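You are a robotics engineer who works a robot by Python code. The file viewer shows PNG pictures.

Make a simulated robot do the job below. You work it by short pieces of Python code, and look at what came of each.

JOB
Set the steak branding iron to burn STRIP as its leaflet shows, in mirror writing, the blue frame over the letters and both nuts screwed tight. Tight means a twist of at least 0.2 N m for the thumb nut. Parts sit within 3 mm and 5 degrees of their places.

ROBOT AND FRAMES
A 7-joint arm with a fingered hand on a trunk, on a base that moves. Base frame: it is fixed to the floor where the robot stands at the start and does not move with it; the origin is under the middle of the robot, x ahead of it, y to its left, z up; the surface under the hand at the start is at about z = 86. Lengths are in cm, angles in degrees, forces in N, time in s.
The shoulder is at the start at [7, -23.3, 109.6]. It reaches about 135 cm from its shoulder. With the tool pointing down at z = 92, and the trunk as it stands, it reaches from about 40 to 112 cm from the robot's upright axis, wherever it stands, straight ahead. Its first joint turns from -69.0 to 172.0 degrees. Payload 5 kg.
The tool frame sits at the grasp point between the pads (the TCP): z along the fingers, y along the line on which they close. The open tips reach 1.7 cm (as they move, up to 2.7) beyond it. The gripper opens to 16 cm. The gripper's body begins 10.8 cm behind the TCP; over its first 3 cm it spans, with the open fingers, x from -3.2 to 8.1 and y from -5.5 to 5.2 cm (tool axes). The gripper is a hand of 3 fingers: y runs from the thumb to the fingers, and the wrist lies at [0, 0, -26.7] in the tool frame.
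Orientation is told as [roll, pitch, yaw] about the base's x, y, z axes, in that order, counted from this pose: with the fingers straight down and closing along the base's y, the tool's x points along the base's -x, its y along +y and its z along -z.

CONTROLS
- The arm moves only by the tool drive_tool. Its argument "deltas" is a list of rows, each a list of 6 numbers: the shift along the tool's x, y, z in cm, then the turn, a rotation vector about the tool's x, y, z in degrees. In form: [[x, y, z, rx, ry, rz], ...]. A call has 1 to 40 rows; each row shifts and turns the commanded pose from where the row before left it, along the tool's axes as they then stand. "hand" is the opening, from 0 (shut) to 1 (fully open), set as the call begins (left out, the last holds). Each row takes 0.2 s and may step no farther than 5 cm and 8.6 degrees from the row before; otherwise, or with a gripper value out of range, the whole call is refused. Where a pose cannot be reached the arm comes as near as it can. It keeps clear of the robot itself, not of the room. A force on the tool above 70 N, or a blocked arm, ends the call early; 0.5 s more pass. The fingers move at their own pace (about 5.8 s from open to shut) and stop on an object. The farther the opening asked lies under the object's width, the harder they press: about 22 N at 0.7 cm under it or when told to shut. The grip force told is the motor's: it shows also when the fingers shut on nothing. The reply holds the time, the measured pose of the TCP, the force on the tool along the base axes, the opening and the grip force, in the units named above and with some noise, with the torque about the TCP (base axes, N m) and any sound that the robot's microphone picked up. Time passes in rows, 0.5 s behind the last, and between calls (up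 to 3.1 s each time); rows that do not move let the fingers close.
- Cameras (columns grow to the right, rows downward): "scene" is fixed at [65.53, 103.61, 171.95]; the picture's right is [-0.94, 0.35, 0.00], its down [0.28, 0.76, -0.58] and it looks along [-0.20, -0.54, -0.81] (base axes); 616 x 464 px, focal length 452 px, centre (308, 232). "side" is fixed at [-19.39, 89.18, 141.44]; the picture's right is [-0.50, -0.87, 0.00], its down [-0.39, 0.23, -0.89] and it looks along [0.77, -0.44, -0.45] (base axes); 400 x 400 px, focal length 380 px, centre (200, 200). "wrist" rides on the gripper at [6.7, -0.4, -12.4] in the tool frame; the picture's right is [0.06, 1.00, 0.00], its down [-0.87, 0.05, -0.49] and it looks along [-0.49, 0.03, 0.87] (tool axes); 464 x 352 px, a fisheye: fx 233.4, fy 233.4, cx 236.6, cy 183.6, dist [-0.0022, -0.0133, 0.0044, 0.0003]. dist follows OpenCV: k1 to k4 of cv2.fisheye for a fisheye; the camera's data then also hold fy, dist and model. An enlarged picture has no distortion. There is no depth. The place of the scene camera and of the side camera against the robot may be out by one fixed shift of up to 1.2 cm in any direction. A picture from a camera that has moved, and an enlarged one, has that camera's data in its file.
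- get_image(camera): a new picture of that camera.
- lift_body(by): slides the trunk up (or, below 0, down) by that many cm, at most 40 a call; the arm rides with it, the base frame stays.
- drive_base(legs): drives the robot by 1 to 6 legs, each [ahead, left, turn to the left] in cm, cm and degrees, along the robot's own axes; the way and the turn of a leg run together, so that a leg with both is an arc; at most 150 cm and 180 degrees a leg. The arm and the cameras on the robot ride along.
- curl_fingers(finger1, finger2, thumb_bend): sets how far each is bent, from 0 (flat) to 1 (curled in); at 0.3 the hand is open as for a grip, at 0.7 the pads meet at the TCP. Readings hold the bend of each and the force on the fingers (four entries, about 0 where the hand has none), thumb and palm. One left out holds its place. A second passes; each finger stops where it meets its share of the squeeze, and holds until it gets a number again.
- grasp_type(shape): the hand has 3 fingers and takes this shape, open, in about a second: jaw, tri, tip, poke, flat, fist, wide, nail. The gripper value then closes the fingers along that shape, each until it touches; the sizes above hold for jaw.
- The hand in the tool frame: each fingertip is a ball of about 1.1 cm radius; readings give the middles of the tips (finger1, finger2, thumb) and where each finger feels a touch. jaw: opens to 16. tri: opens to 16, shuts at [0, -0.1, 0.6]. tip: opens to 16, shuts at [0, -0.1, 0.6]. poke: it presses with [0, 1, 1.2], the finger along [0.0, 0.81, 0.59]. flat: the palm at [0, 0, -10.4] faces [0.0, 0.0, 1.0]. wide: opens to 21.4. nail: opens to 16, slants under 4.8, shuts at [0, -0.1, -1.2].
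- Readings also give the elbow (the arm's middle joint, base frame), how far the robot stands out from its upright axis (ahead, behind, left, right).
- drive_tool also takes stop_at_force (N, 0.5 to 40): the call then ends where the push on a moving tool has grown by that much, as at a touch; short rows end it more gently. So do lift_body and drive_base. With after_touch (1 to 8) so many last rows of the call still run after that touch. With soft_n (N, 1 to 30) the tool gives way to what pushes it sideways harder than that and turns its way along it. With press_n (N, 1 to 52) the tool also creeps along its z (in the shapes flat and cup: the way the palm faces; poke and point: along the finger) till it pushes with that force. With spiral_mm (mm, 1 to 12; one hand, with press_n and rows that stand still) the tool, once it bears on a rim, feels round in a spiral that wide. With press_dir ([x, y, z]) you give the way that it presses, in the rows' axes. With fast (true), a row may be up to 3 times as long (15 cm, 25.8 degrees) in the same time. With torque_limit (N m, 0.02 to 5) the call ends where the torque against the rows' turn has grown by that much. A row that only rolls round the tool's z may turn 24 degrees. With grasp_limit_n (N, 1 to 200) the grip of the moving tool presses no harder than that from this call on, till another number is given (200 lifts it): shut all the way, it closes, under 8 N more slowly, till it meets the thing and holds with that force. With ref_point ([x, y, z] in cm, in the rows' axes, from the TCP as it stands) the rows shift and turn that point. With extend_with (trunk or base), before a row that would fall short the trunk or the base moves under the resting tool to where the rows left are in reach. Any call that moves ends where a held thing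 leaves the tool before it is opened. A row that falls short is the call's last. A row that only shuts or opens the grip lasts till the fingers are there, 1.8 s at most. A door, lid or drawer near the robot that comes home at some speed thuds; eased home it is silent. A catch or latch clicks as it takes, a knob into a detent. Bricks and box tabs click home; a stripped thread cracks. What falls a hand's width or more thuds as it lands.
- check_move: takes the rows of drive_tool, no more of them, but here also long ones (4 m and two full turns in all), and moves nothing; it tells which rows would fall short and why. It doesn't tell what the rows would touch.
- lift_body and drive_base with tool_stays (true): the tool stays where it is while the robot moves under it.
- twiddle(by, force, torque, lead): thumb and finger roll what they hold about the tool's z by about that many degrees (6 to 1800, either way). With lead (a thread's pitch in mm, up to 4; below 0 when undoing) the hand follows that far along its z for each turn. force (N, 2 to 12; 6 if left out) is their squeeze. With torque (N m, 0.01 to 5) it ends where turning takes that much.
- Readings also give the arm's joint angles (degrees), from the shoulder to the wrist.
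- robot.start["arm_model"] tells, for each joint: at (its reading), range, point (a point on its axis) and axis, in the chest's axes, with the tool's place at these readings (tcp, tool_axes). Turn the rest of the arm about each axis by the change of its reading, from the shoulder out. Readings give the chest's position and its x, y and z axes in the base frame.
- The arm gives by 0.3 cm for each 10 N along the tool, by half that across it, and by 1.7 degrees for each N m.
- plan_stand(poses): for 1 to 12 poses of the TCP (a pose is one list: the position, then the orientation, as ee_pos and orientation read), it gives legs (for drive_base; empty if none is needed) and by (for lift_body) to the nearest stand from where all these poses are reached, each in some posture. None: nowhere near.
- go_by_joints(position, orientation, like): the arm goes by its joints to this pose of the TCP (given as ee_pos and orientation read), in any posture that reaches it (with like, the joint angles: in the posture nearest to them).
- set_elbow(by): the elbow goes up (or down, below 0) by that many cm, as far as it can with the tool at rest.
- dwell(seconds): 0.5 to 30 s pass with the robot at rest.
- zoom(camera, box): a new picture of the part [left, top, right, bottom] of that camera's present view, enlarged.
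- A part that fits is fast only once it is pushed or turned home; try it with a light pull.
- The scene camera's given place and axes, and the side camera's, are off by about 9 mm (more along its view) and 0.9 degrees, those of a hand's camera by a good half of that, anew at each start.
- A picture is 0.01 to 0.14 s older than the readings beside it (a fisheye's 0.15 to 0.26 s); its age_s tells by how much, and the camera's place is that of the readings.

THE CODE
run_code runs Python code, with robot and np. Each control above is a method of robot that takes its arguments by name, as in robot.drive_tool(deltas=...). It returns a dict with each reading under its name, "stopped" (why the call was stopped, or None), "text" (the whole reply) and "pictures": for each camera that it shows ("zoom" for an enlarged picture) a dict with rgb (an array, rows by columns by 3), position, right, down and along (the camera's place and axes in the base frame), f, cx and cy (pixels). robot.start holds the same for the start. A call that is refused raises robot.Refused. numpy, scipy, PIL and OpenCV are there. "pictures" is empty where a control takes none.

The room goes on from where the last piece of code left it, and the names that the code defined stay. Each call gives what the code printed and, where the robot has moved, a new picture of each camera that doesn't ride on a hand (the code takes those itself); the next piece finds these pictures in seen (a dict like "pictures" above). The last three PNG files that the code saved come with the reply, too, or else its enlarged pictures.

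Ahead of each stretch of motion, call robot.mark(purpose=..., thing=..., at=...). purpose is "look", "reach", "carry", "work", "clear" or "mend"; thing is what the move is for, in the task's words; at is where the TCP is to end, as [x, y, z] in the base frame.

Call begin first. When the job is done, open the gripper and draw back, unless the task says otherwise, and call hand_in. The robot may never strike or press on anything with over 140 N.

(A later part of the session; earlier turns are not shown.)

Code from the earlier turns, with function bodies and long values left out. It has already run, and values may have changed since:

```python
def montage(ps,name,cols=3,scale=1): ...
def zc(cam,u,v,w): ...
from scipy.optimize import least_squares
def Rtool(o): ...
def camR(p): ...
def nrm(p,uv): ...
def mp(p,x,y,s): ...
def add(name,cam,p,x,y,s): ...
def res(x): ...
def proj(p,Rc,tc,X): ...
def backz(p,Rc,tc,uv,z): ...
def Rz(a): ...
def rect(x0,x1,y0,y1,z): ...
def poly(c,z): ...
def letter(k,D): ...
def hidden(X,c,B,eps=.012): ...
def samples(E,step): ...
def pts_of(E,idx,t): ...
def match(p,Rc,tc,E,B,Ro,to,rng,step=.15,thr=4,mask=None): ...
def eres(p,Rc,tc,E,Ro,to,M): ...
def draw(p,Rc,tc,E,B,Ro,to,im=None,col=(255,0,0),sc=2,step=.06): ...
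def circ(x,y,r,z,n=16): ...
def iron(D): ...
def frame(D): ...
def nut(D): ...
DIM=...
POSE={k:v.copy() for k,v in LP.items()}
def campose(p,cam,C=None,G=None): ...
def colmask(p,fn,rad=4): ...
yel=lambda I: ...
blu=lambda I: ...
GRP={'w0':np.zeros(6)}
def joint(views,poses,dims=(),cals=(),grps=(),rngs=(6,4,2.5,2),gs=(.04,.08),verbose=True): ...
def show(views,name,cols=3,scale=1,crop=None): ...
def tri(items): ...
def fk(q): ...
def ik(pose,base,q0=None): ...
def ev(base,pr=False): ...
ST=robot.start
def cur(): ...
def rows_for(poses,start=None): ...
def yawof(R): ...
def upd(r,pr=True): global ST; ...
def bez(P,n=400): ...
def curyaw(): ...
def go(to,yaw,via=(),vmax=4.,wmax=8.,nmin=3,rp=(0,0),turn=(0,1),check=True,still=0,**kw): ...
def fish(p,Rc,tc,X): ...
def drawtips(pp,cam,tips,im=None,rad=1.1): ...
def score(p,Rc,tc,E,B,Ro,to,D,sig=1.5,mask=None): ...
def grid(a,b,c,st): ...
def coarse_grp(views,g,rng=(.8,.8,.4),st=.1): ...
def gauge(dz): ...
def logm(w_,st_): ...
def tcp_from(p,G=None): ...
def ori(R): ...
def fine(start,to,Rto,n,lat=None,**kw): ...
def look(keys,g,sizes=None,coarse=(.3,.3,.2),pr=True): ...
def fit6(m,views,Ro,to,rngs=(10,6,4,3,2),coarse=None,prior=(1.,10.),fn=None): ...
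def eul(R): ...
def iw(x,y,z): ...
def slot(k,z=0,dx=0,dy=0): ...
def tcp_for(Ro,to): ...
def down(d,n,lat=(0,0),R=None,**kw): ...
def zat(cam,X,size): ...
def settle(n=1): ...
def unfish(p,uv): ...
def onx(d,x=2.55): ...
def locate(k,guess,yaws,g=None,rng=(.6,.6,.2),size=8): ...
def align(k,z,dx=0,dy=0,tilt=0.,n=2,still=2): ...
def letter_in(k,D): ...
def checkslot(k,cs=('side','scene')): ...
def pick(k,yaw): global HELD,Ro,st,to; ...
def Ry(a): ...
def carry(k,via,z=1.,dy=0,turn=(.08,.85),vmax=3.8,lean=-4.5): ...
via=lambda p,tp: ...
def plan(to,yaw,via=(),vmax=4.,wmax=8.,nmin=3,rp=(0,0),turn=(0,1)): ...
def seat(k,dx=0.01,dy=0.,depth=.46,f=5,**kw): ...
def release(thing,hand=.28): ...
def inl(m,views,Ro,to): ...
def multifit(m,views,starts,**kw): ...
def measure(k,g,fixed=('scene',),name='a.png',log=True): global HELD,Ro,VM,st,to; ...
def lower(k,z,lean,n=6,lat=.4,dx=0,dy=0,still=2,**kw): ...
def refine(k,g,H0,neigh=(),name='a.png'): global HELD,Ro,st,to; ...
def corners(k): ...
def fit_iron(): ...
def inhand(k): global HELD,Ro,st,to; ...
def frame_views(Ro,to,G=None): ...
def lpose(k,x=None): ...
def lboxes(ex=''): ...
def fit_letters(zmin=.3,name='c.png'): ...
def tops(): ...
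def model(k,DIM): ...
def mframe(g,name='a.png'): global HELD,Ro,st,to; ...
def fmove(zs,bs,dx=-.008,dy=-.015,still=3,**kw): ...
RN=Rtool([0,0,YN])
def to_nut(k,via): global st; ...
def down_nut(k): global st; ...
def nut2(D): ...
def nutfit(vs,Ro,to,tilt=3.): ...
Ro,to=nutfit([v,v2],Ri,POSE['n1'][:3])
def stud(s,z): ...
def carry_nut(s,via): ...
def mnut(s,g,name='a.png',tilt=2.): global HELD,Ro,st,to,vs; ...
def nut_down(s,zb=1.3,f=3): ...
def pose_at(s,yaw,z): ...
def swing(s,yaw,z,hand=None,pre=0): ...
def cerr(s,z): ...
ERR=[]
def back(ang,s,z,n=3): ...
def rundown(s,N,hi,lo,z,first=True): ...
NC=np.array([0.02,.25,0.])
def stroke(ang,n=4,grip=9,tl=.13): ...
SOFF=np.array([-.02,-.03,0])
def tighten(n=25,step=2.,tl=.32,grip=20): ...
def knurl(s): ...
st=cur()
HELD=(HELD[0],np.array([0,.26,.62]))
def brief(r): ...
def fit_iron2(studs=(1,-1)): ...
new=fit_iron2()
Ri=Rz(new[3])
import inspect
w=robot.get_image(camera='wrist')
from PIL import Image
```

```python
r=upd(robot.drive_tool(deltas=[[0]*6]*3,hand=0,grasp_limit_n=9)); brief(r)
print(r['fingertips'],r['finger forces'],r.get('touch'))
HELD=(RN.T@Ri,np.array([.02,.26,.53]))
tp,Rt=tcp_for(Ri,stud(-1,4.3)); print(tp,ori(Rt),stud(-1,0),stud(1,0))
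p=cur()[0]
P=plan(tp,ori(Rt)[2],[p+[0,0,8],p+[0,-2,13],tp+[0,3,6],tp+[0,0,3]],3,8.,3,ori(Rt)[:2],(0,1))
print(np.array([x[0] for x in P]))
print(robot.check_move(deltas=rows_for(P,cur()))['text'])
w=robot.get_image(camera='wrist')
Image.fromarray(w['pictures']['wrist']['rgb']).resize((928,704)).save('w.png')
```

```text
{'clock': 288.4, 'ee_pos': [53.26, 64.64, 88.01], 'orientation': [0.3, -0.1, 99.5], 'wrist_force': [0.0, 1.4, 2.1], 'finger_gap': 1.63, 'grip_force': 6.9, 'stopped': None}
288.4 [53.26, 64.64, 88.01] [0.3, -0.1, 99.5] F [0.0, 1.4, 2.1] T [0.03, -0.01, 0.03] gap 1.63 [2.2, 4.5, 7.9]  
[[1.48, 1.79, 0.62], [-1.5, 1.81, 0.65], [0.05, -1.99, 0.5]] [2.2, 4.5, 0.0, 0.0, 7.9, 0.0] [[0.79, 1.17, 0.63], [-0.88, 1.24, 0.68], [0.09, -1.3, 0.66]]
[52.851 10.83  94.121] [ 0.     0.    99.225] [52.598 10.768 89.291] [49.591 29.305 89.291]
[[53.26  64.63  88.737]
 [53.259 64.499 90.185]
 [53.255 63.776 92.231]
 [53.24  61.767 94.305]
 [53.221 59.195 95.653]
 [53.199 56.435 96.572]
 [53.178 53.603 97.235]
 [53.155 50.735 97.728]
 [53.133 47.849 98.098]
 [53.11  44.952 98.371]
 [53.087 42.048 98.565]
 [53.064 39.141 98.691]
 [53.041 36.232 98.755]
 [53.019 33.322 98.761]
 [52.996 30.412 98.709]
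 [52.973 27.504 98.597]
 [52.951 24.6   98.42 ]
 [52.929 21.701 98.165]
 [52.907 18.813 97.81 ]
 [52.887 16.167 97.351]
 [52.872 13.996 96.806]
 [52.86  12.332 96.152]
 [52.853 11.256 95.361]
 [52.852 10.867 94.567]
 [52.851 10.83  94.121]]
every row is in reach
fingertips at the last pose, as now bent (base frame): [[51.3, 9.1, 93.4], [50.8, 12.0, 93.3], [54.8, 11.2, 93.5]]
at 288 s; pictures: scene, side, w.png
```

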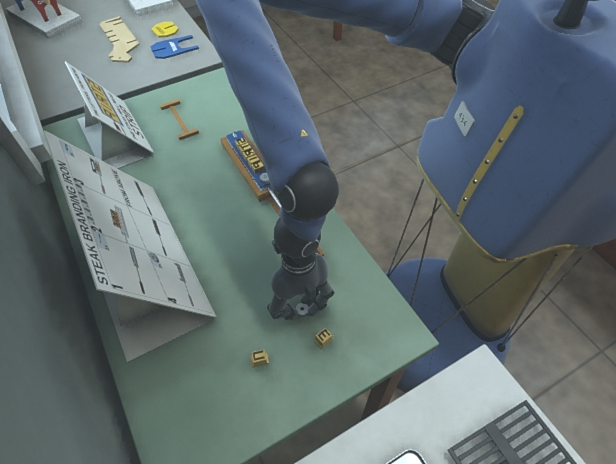

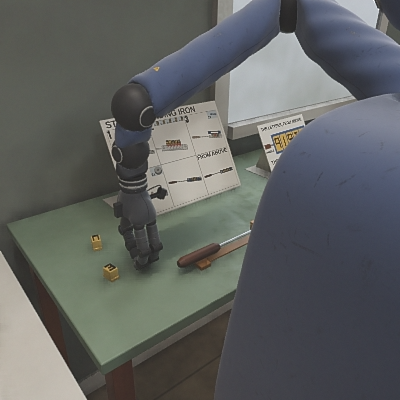

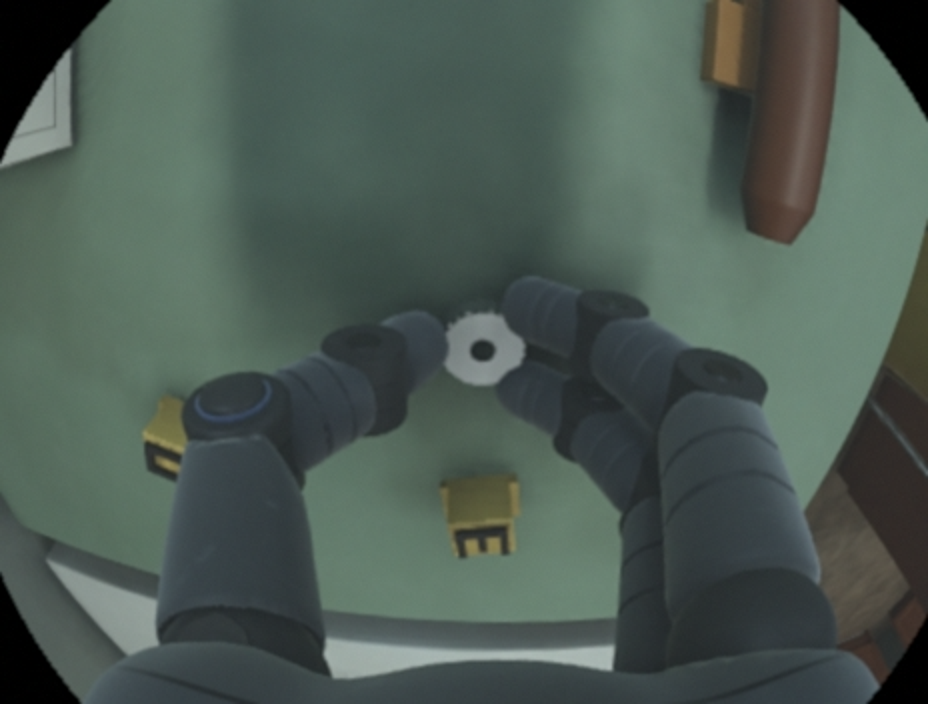

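```python
carry_nut(-1,lambda p,tp:[p+[0,0,8],p+[0,-2,13],tp+[0,3,6],tp+[0,0,3]])
mnut(-1,'w43')
```

```text
{'clock': 294.5, 'ee_pos': [52.8, 10.87, 93.93], 'orientation': [-0.1, -0.1, 99.6], 'wrist_force': [-1.0, -0.2, 0.5], 'finger_gap': 1.64, 'grip_force': 6.5, 'stopped': None}
[[1.48, 1.79, 0.62], [-1.48, 1.79, 0.67], [0.05, -1.99, 0.5]] [2.8, 4.4, 0.0, 0.0, 6.4, 0.0] [[0.87, 1.2, 0.57], [-0.98, 1.27, 0.56], [0.08, -1.14, 0.44]] [0.12, -0.09, -0.57] [133.7, 62.9, -130.8, 126.5, -78.7, 14.1, -41.6]
[('iron', 'wrist', 394, 0.47)]
w43 [-0.092  0.271  0.105  0.05   0.007  0.013]
  fit n1 [(66, 0.74), (73, 0.49)]
top [-0.063  0.293  4.291] bottom [-0.043  0.247  2.982] [-2.037 -0.851  0.421] held [0.049 0.267 0.491]
at 295 s; pictures: scene, side, a.png
```

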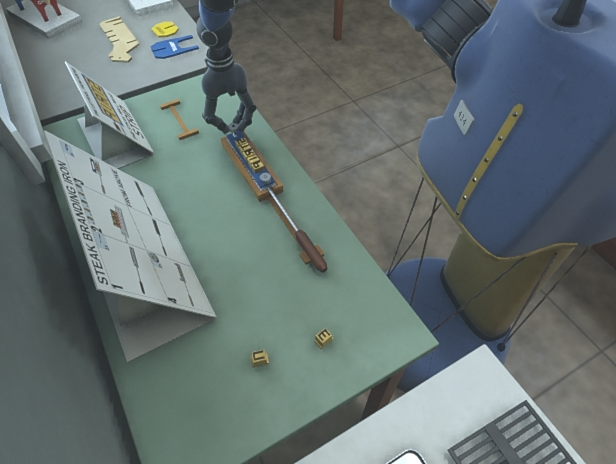

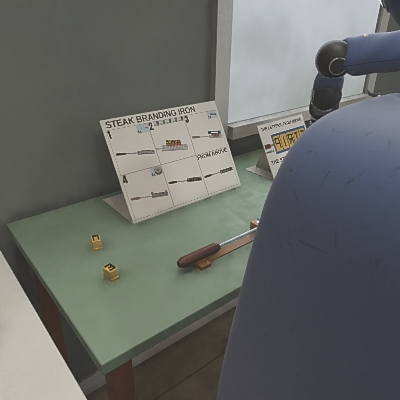

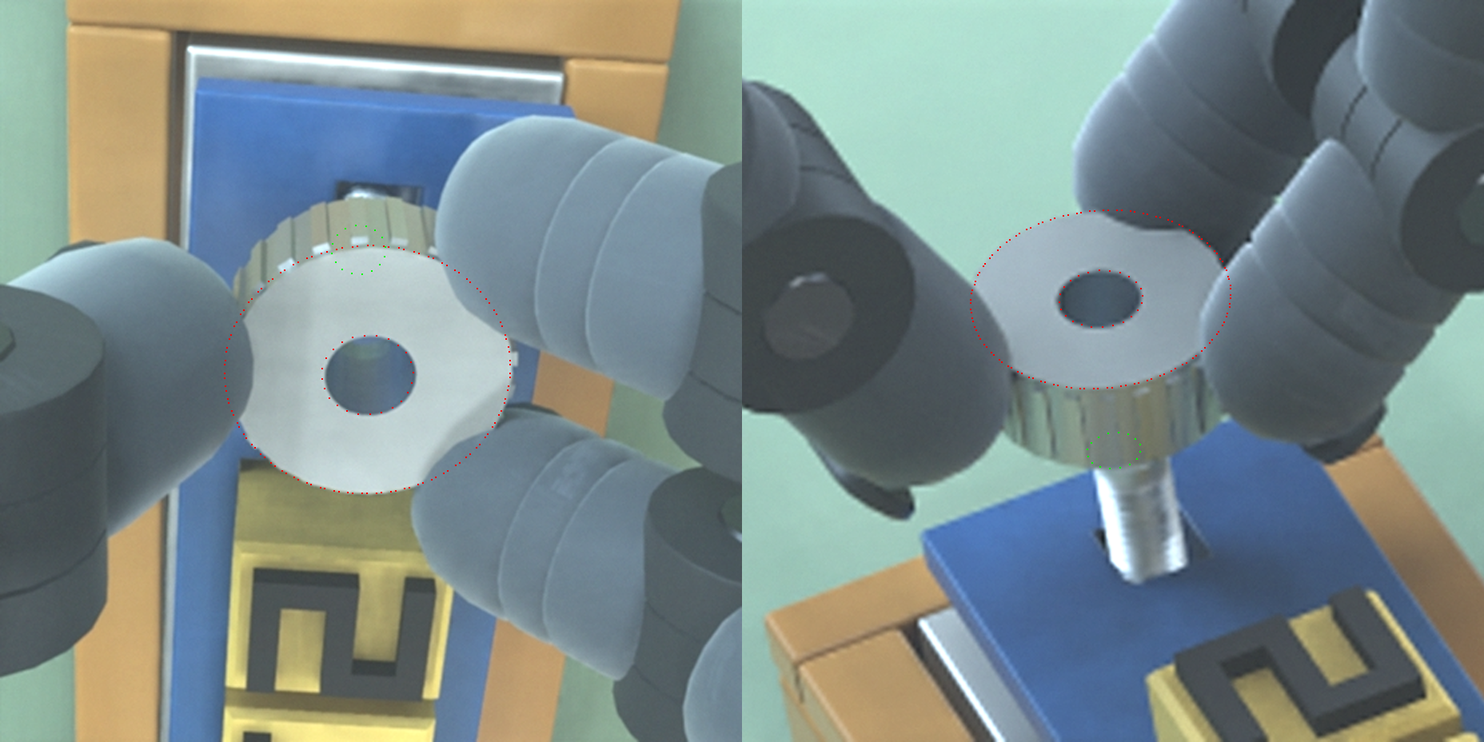

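```python
sy=DIM['iron']['sy']; print(DIM['iron'],DIM['nut'])
def ov(off,name):
    out=[]
    for cam in ('wrist','scene'):
        q=zat(cam,stud(-1,1.2),4.5); cp=campose(q,cam,G=GRP['w43']) if cam=='wrist' else campose(q,cam)
        Es=np.array(circ(off[0],-sy+off[1],.39,.58)+circ(off[0],-sy+off[1],.39,1.7)+circ(off[0],-sy+off[1],.39,0))
        out.append(draw(q,*cp,Es,[],Ri,iw(0,0,0),None,(255,0,0))[:,-1080:][:,:928])
    montage(out,name,2,.9)
ov((-.13,.07),'a.png')
```

```text
{'kx': np.float64(2.1936225202402153), 'ky': np.float64(6.754087906261105), 'px': np.float64(2.1760627001613524), 'py': np.float64(10.969506577529575), 'pz': np.float64(-0.5794934960820396), 'ox': np.float64(1.7227657604441597), 'oy': np.float64(1.154671569808366), 'pitch': np.float64(2.4919972745295214), 'sy': np.float64(9.38977907413911), 'sr': np.float64(0.28611966751271645), 'sz': np.float64(2.0404963647126557), 'cr': np.float64(0.794058005195419), 'cz': np.float64(0.13340844618570546)} {'r': np.float64(1.3409671689739862), 'ri': np.float64(0.43222381696975964)}
at 295 s; pictures: a.png
```

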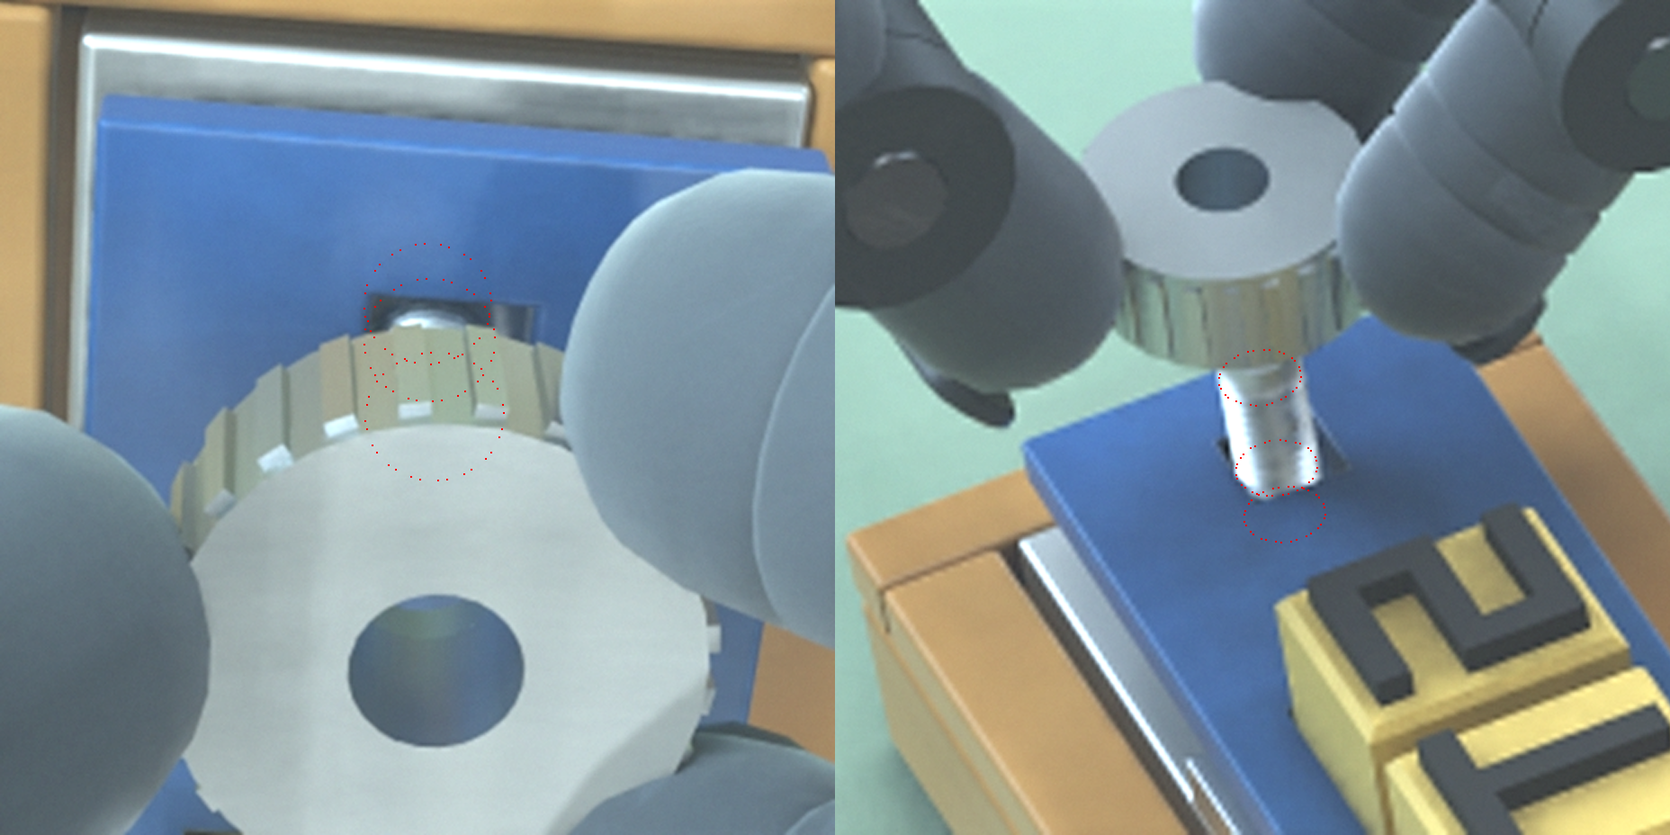

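```python
SOFF=np.array([-.13,.07,0]); ERR.clear()
def nut_down(s,zb=1.3,f=3):
    b=Ri.T@(to-Ro[:,2]*1.31-stud(s,0))-SOFF; R=st[1]; n=int(np.ceil((b[2]-zb)/.16)); dz=(b[2]-zb)/n
    rows=[[*(R.T@Ri@[-b[0]/2,-b[1]/2,-dz]),0,0,0]]*2+[[*(R.T@[0,0,-dz]),0,0,0]]*(n-2)
    r=upd(robot.drive_tool(deltas=rows,stop_at_force=f)); print(r['fingertips'],r['finger forces'],r.get('touch'),r.get('sound'))
robot.mark(purpose='carry',thing='thumb nut',at=(cur()[0]-[0,0,1.8]).tolist())
nut_down(-1,1.05,3)
mnut(-1,'w44')
```

```text
{'clock': 297.4, 'ee_pos': [52.76, 10.69, 92.41], 'orientation': [-0.1, -0.1, 99.6], 'wrist_force': [-0.9, 3.6, -0.2], 'finger_gap': 1.58, 'grip_force': 8.0, 'stopped': "stopped in row 12: the force on the tool changed by as much as was asked; the commanded pose now lies on the row's line, as far along as the tool got"}
[[1.47, 1.69, 0.56], [-1.49, 1.95, 0.56], [0.0, -2.15, 0.53]] [2.5, 6.2, 0.0, 0.0, 6.5, 0.0] [[0.8, 1.08, 0.56], [-0.93, 1.23, 0.58], [-0.03, -1.09, 0.54]] None
[('iron', 'wrist', 498, 0.23)]
w44 [-0.042  0.208 -0.07  -0.016 -0.005 -0.009]
  fit n1 [(71, 0.23), (80, 0.2)]
top [-0.147  0.058  2.511] bottom [-0.144  0.062  1.201] [ 0.147 -0.1    0.136] held [-0.058  0.272  0.591]
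at 297 s; pictures: scene, side, a.png
```

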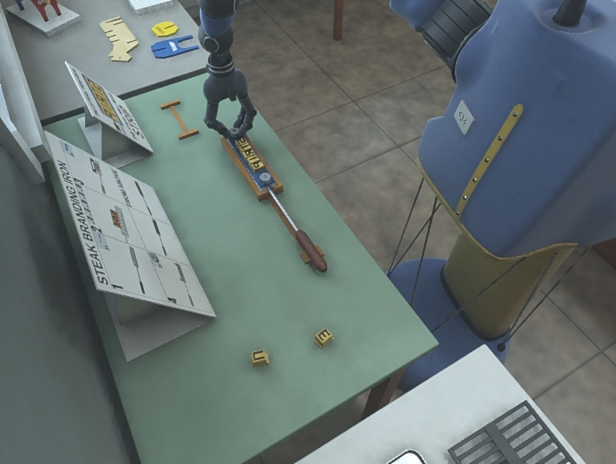

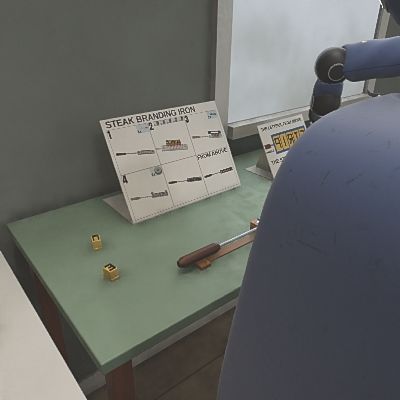

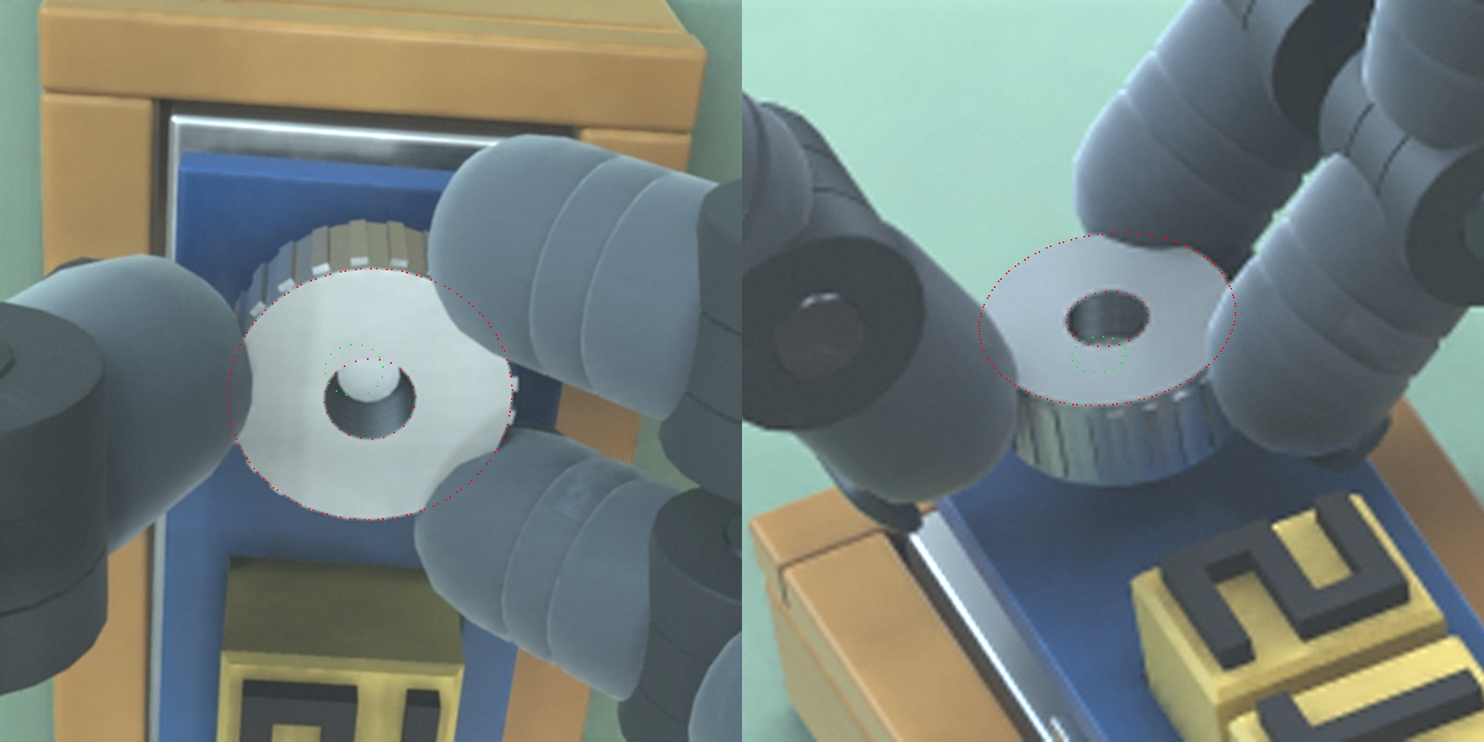

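```python
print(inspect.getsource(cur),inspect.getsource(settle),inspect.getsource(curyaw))
ps=[]
for i in range(10):
    w=robot.get_image(camera='wrist'); q=w['pictures']['wrist']
    ps.append(np.r_[tcp_from(q)[0], w.get('ee_pos',[0,0,0])])
ps=np.array(ps); print(ps.mean(0),ps.std(0),st[0],yawof(st[1]))
print('TCP over rim',Ri.T@(st[0]+st[1]@NC-stud(-1,0)))
# clearance of the tips to the S block
for gap in (1.6,3.1):
  for yaw in (60,70,79,90,99,110,120,130,140,146,155):
    Q=Rtool([0,0,yaw]); p=stud(-1,2.66)+Ri@SOFF-Q@NC
    h=gap/2+1.1
    tips=[[1.5,h-.05,.6],[-1.5,h-.05,.6],[0,-h-.1,.5]]
    o=[]
    for t in tips:
        x=Ri.T@(p+Q@t-iw(0,0,0)); d=np.hypot(max(abs(x[0])-1.65,0),max(-6.1-x[1],0))-1.1; o.append(round(d,2))
    print(gap,yaw,o)
```

```text
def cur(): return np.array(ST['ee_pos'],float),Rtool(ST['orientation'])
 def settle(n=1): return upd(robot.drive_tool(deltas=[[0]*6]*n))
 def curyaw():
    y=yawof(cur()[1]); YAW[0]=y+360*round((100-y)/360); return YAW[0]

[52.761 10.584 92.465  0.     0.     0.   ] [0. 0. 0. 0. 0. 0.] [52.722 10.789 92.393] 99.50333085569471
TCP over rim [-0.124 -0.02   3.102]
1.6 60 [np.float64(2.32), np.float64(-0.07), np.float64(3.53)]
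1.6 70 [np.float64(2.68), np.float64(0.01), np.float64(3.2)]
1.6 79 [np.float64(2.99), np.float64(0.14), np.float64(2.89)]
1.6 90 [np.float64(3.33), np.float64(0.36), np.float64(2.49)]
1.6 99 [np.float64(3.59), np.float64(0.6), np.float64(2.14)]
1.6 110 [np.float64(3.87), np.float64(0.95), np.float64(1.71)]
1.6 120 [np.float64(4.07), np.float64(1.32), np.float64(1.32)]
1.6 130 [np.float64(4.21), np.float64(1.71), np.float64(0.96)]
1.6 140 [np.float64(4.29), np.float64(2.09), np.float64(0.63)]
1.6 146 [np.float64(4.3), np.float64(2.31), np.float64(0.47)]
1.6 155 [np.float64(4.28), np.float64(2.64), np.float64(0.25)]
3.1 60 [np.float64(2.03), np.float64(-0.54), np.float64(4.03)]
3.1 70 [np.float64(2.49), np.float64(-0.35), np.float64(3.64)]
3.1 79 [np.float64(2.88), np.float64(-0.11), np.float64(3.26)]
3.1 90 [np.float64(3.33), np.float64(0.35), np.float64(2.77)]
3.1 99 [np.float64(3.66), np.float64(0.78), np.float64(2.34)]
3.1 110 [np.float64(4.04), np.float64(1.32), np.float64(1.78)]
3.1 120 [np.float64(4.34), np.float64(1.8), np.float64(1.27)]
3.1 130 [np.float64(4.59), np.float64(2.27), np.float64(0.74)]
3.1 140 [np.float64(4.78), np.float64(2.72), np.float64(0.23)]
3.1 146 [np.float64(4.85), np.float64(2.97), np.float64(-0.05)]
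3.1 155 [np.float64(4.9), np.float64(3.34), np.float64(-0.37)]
at 297 s; pictures: none, as the robot has not moved
```

```python
BIAS=np.array([-.05,.19,.03])
def cerr(s,z): p,R=cur(); return p+BIAS+R@NC-(stud(s,z)+Ri@SOFF)
robot.mark(purpose='work',thing='thumb nut',at=(stud(-1,2.68)+Ri@SOFF).tolist())
r=swing(-1,79,3.06); brief(r)
Q=Rtool([0,0,79]); st=(stud(-1,3.06)+Ri@SOFF-Q@NC,Q)
r=swing(-1,145,2.68,hand=3.1/16,pre=1); brief(r); print(r.get('touch'),r['joint angles'],cerr(-1,2.68))
HELD=(cur()[1].T@Ri,np.array([.02,.25,.17]))
mnut(-1,'w45',tilt=.5)
```

```text
{'clock': 298.6, 'ee_pos': [52.76, 10.58, 92.34], 'orientation': [0.1, -0.1, 78.7], 'wrist_force': [0.7, 0.3, -1.2], 'finger_gap': 1.63, 'grip_force': 9.4, 'stopped': None}
298.6 [52.76, 10.58, 92.34] [0.1, -0.1, 78.7] F [0.7, 0.3, -1.2] T [0.02, 0.02, 0.04] gap 1.63 [4.5, 5.3, 8.5]  
{'clock': 301.7, 'ee_pos': [52.54, 11.01, 91.95], 'orientation': [0.0, 0.0, 145.1], 'wrist_force': [0.1, 0.1, -0.4], 'finger_gap': 2.96, 'grip_force': 0.0, 'stopped': None}
301.7 [52.54, 11.01, 91.95] [0.0, 0.0, 145.1] F [0.1, 0.1, -0.4] T [0.0, 0.01, 0.03] gap 2.96 [0.1, 0.0, 0.0]  
None [132.6, 62.9, -132.2, 126.9, -76.8, 12.3, -86.8] [-0.095  0.167  0.009]
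[('iron', 'wrist', 229, 0.51)]
w45 [ 0.161  0.074 -0.09  -0.002 -0.017 -0.025]
  fit n1 [(94, 0.32), (22, 0.94)]
top [0.006 0.089 2.409] bottom [-0.018  0.097  1.099] [ 0.378  1.07  -0.034] held [0.038 0.245 0.254]
at 302 s; pictures: scene, side, a.png
```

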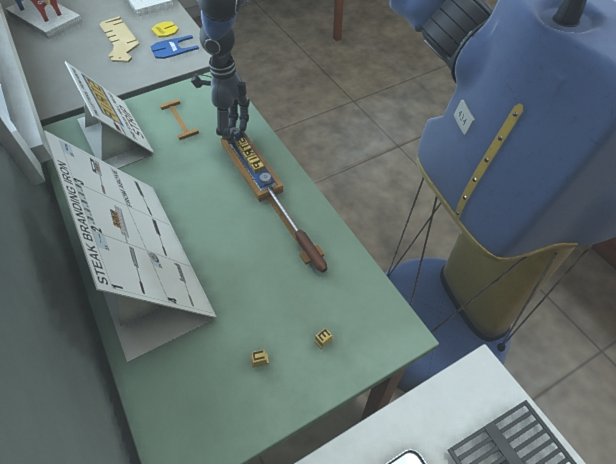

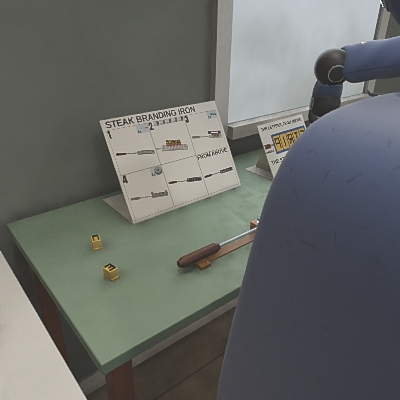

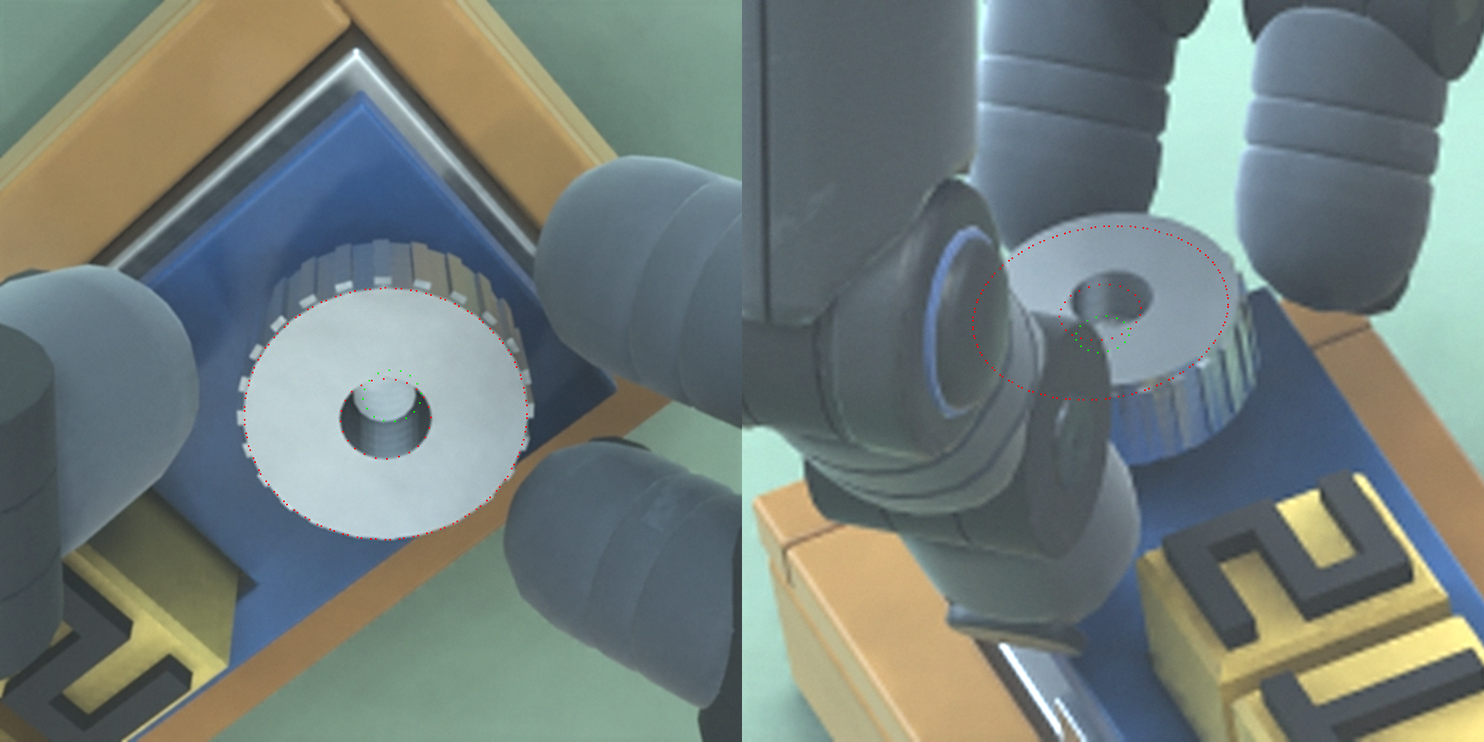

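```python
BIAS=np.array([-.02,.12,.02]); ERR.clear()
print(rundown(-1,7,145,79,2.66,first=False))
print(np.round(ERR,2))
HELD=(cur()[1].T@Ri,np.array([.02,.25,.33]))
mnut(-1,'w46',tilt=.5)
```

```text
303.9 [52.78, 10.72, 91.95] [0.1, -0.1, 78.7] F [1.8, 1.5, 0.0] T [0.01, -0.02, 0.02] gap 1.44 [5.9, 3.9, 8.8]  
  open 3.02 [-0.2, 0.2, 145.3]
308.3 [52.82, 10.69, 92.04] [-0.1, -0.2, 78.4] F [0.9, 2.4, -0.1] T [0.02, 0.0, 0.04] gap 1.56 [3.1, 4.6, 7.6]  
312.7 [52.6, 10.72, 91.93] [0.2, 0.0, 78.6] F [0.8, 2.0, -0.4] T [0.02, 0.04, 0.04] gap 1.39 [3.7, 5.0, 8.7]  
317.0 [52.82, 10.65, 92.0] [0.0, -0.2, 78.6] F [1.2, 0.0, 1.1] T [-0.03, 0.01, 0.02] gap 1.38 [4.7, 5.4, 9.7]  
321.4 [52.64, 10.73, 92.04] [0.1, -0.1, 78.8] F [-1.1, 2.7, -0.6] T [0.04, 0.05, 0.06] gap 1.74 [3.7, 4.9, 6.6]  
  recentre [ 0.014 -0.01  -0.068]
326.0 [52.8, 10.71, 91.95] [0.1, 0.2, 78.4] F [0.4, 1.5, 1.1] T [0.0, 0.0, 0.02] gap 1.55 [4.7, 4.5, 7.5]  
330.4 [52.81, 10.84, 91.95] [-0.2, 0.0, 78.5] F [1.8, 0.5, -0.2] T [0.0, 0.01, 0.02] gap 1.38 [4.6, 4.1, 9.7]  
None
[[-0.02 -0.06  0.11]
 [ 0.07  0.04  0.02]
 [-0.    0.1   0.05]]
[('iron', 'wrist', 165, 0.69)]
w46 [-0.274  0.034 -0.001  0.     0.027  0.033]
  fit n1 [(38, 0.79), (83, 0.26)]
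top [-0.157  0.035  2.329] bottom [-0.153  0.031  1.019] [-0.158 -0.168  0.041] held [0.079 0.123 0.275]
at 330 s; pictures: scene, side, b.png, a.png
```

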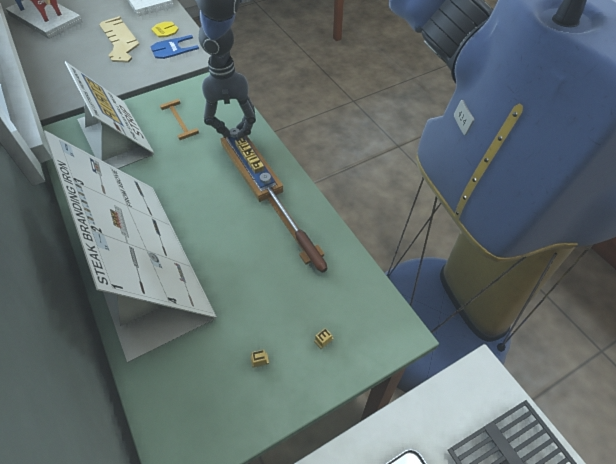

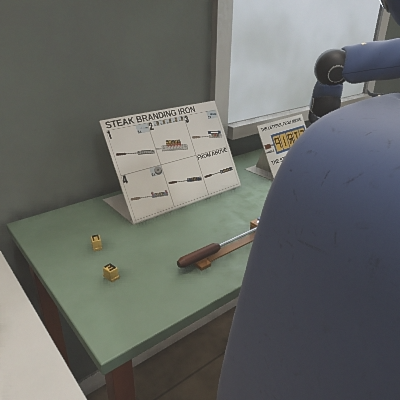

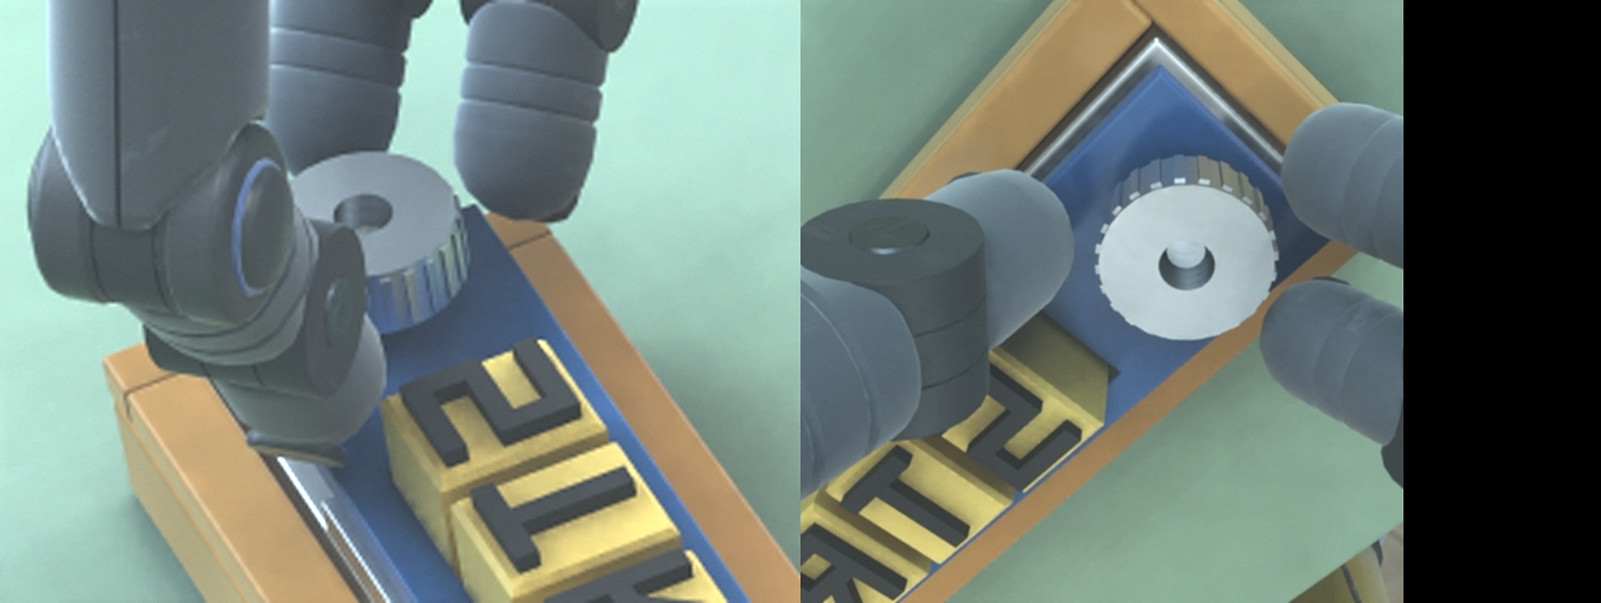

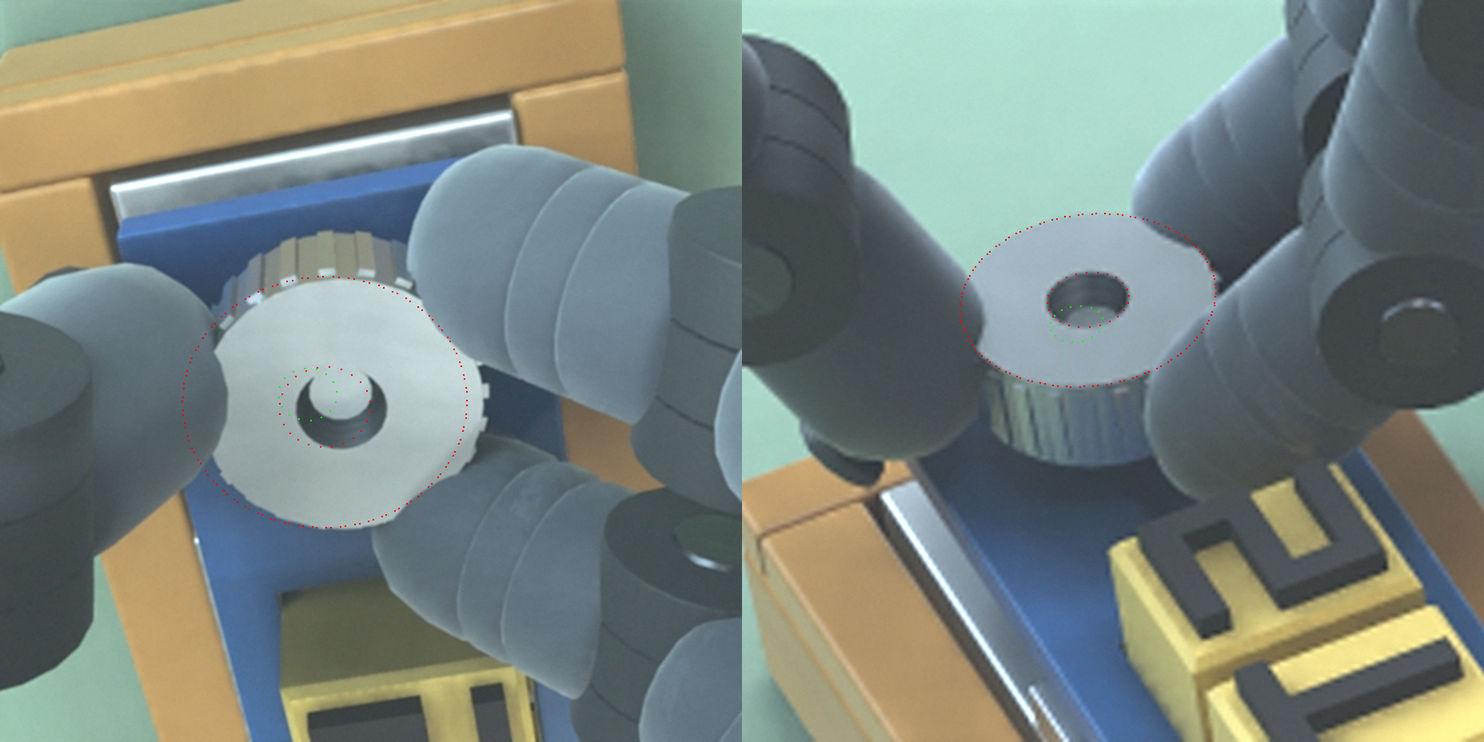

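```python
res=rundown(-1,18,145,79,2.66,first=True); print(res)
print(np.round(ERR,2), ST.get('touch'))
HELD=(cur()[1].T@Ri,np.array([.02,.25,.66]))
mnut(-1,'w47',tilt=.5)
```

```text
335.0 [52.71, 10.69, 91.89] [0.2, -0.1, 78.5] F [-1.2, 1.7, 0.7] T [0.04, 0.02, 0.06] gap 1.55 [4.4, 5.0, 8.4]  
  open 3.01 [0.0, -0.2, 145.3]
339.3 [52.78, 10.68, 91.92] [-0.1, -0.2, 78.8] F [-0.1, -0.3, 0.0] T [0.03, 0.01, 0.03] gap 1.59 [3.8, 4.3, 7.9]  
343.9 [52.79, 10.7, 91.95] [-0.1, -0.1, 78.5] F [3.0, 1.5, 0.6] T [0.06, 0.0, 0.03] gap 1.8 [3.5, 4.1, 8.4]  
346.1 [52.64, 10.93, 91.84] [-0.1, -0.1, 145.8] F [-0.6, 0.0, 1.4] T [0.06, 0.0, 0.01] gap 3.05 [0.0, 0.0, 1.3]  
back
[[-0.02 -0.06  0.11]
 [ 0.07  0.04  0.02]
 [-0.    0.1   0.05]
 [ 0.08  0.17  0.02]
 [ 0.08 -0.01  0.06]
 [-0.02  0.02 -0.04]
 [-0.02  0.05 -0.11]
 [ 0.05  0.01 -0.01]
 [ 0.07 -0.    0.07]
 [ 0.06  0.03  0.02]
 [ 0.04  0.02 -0.09]] [None, None, [-0.42, -3.13, 1.9]]
[('iron', 'wrist', 226, 0.3)]
w47 [ 0.007 -0.004 -0.006 -0.007 -0.004 -0.017]
  fit n1 [(95, 0.26), (66, 0.77)]
top [-0.111  0.064  2.286] bottom [-0.122  0.06   0.976] [-0.165  0.495 -0.19 ] held [0.035 0.159 0.346]
at 346 s; pictures: scene, side, b.png, a.png
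```

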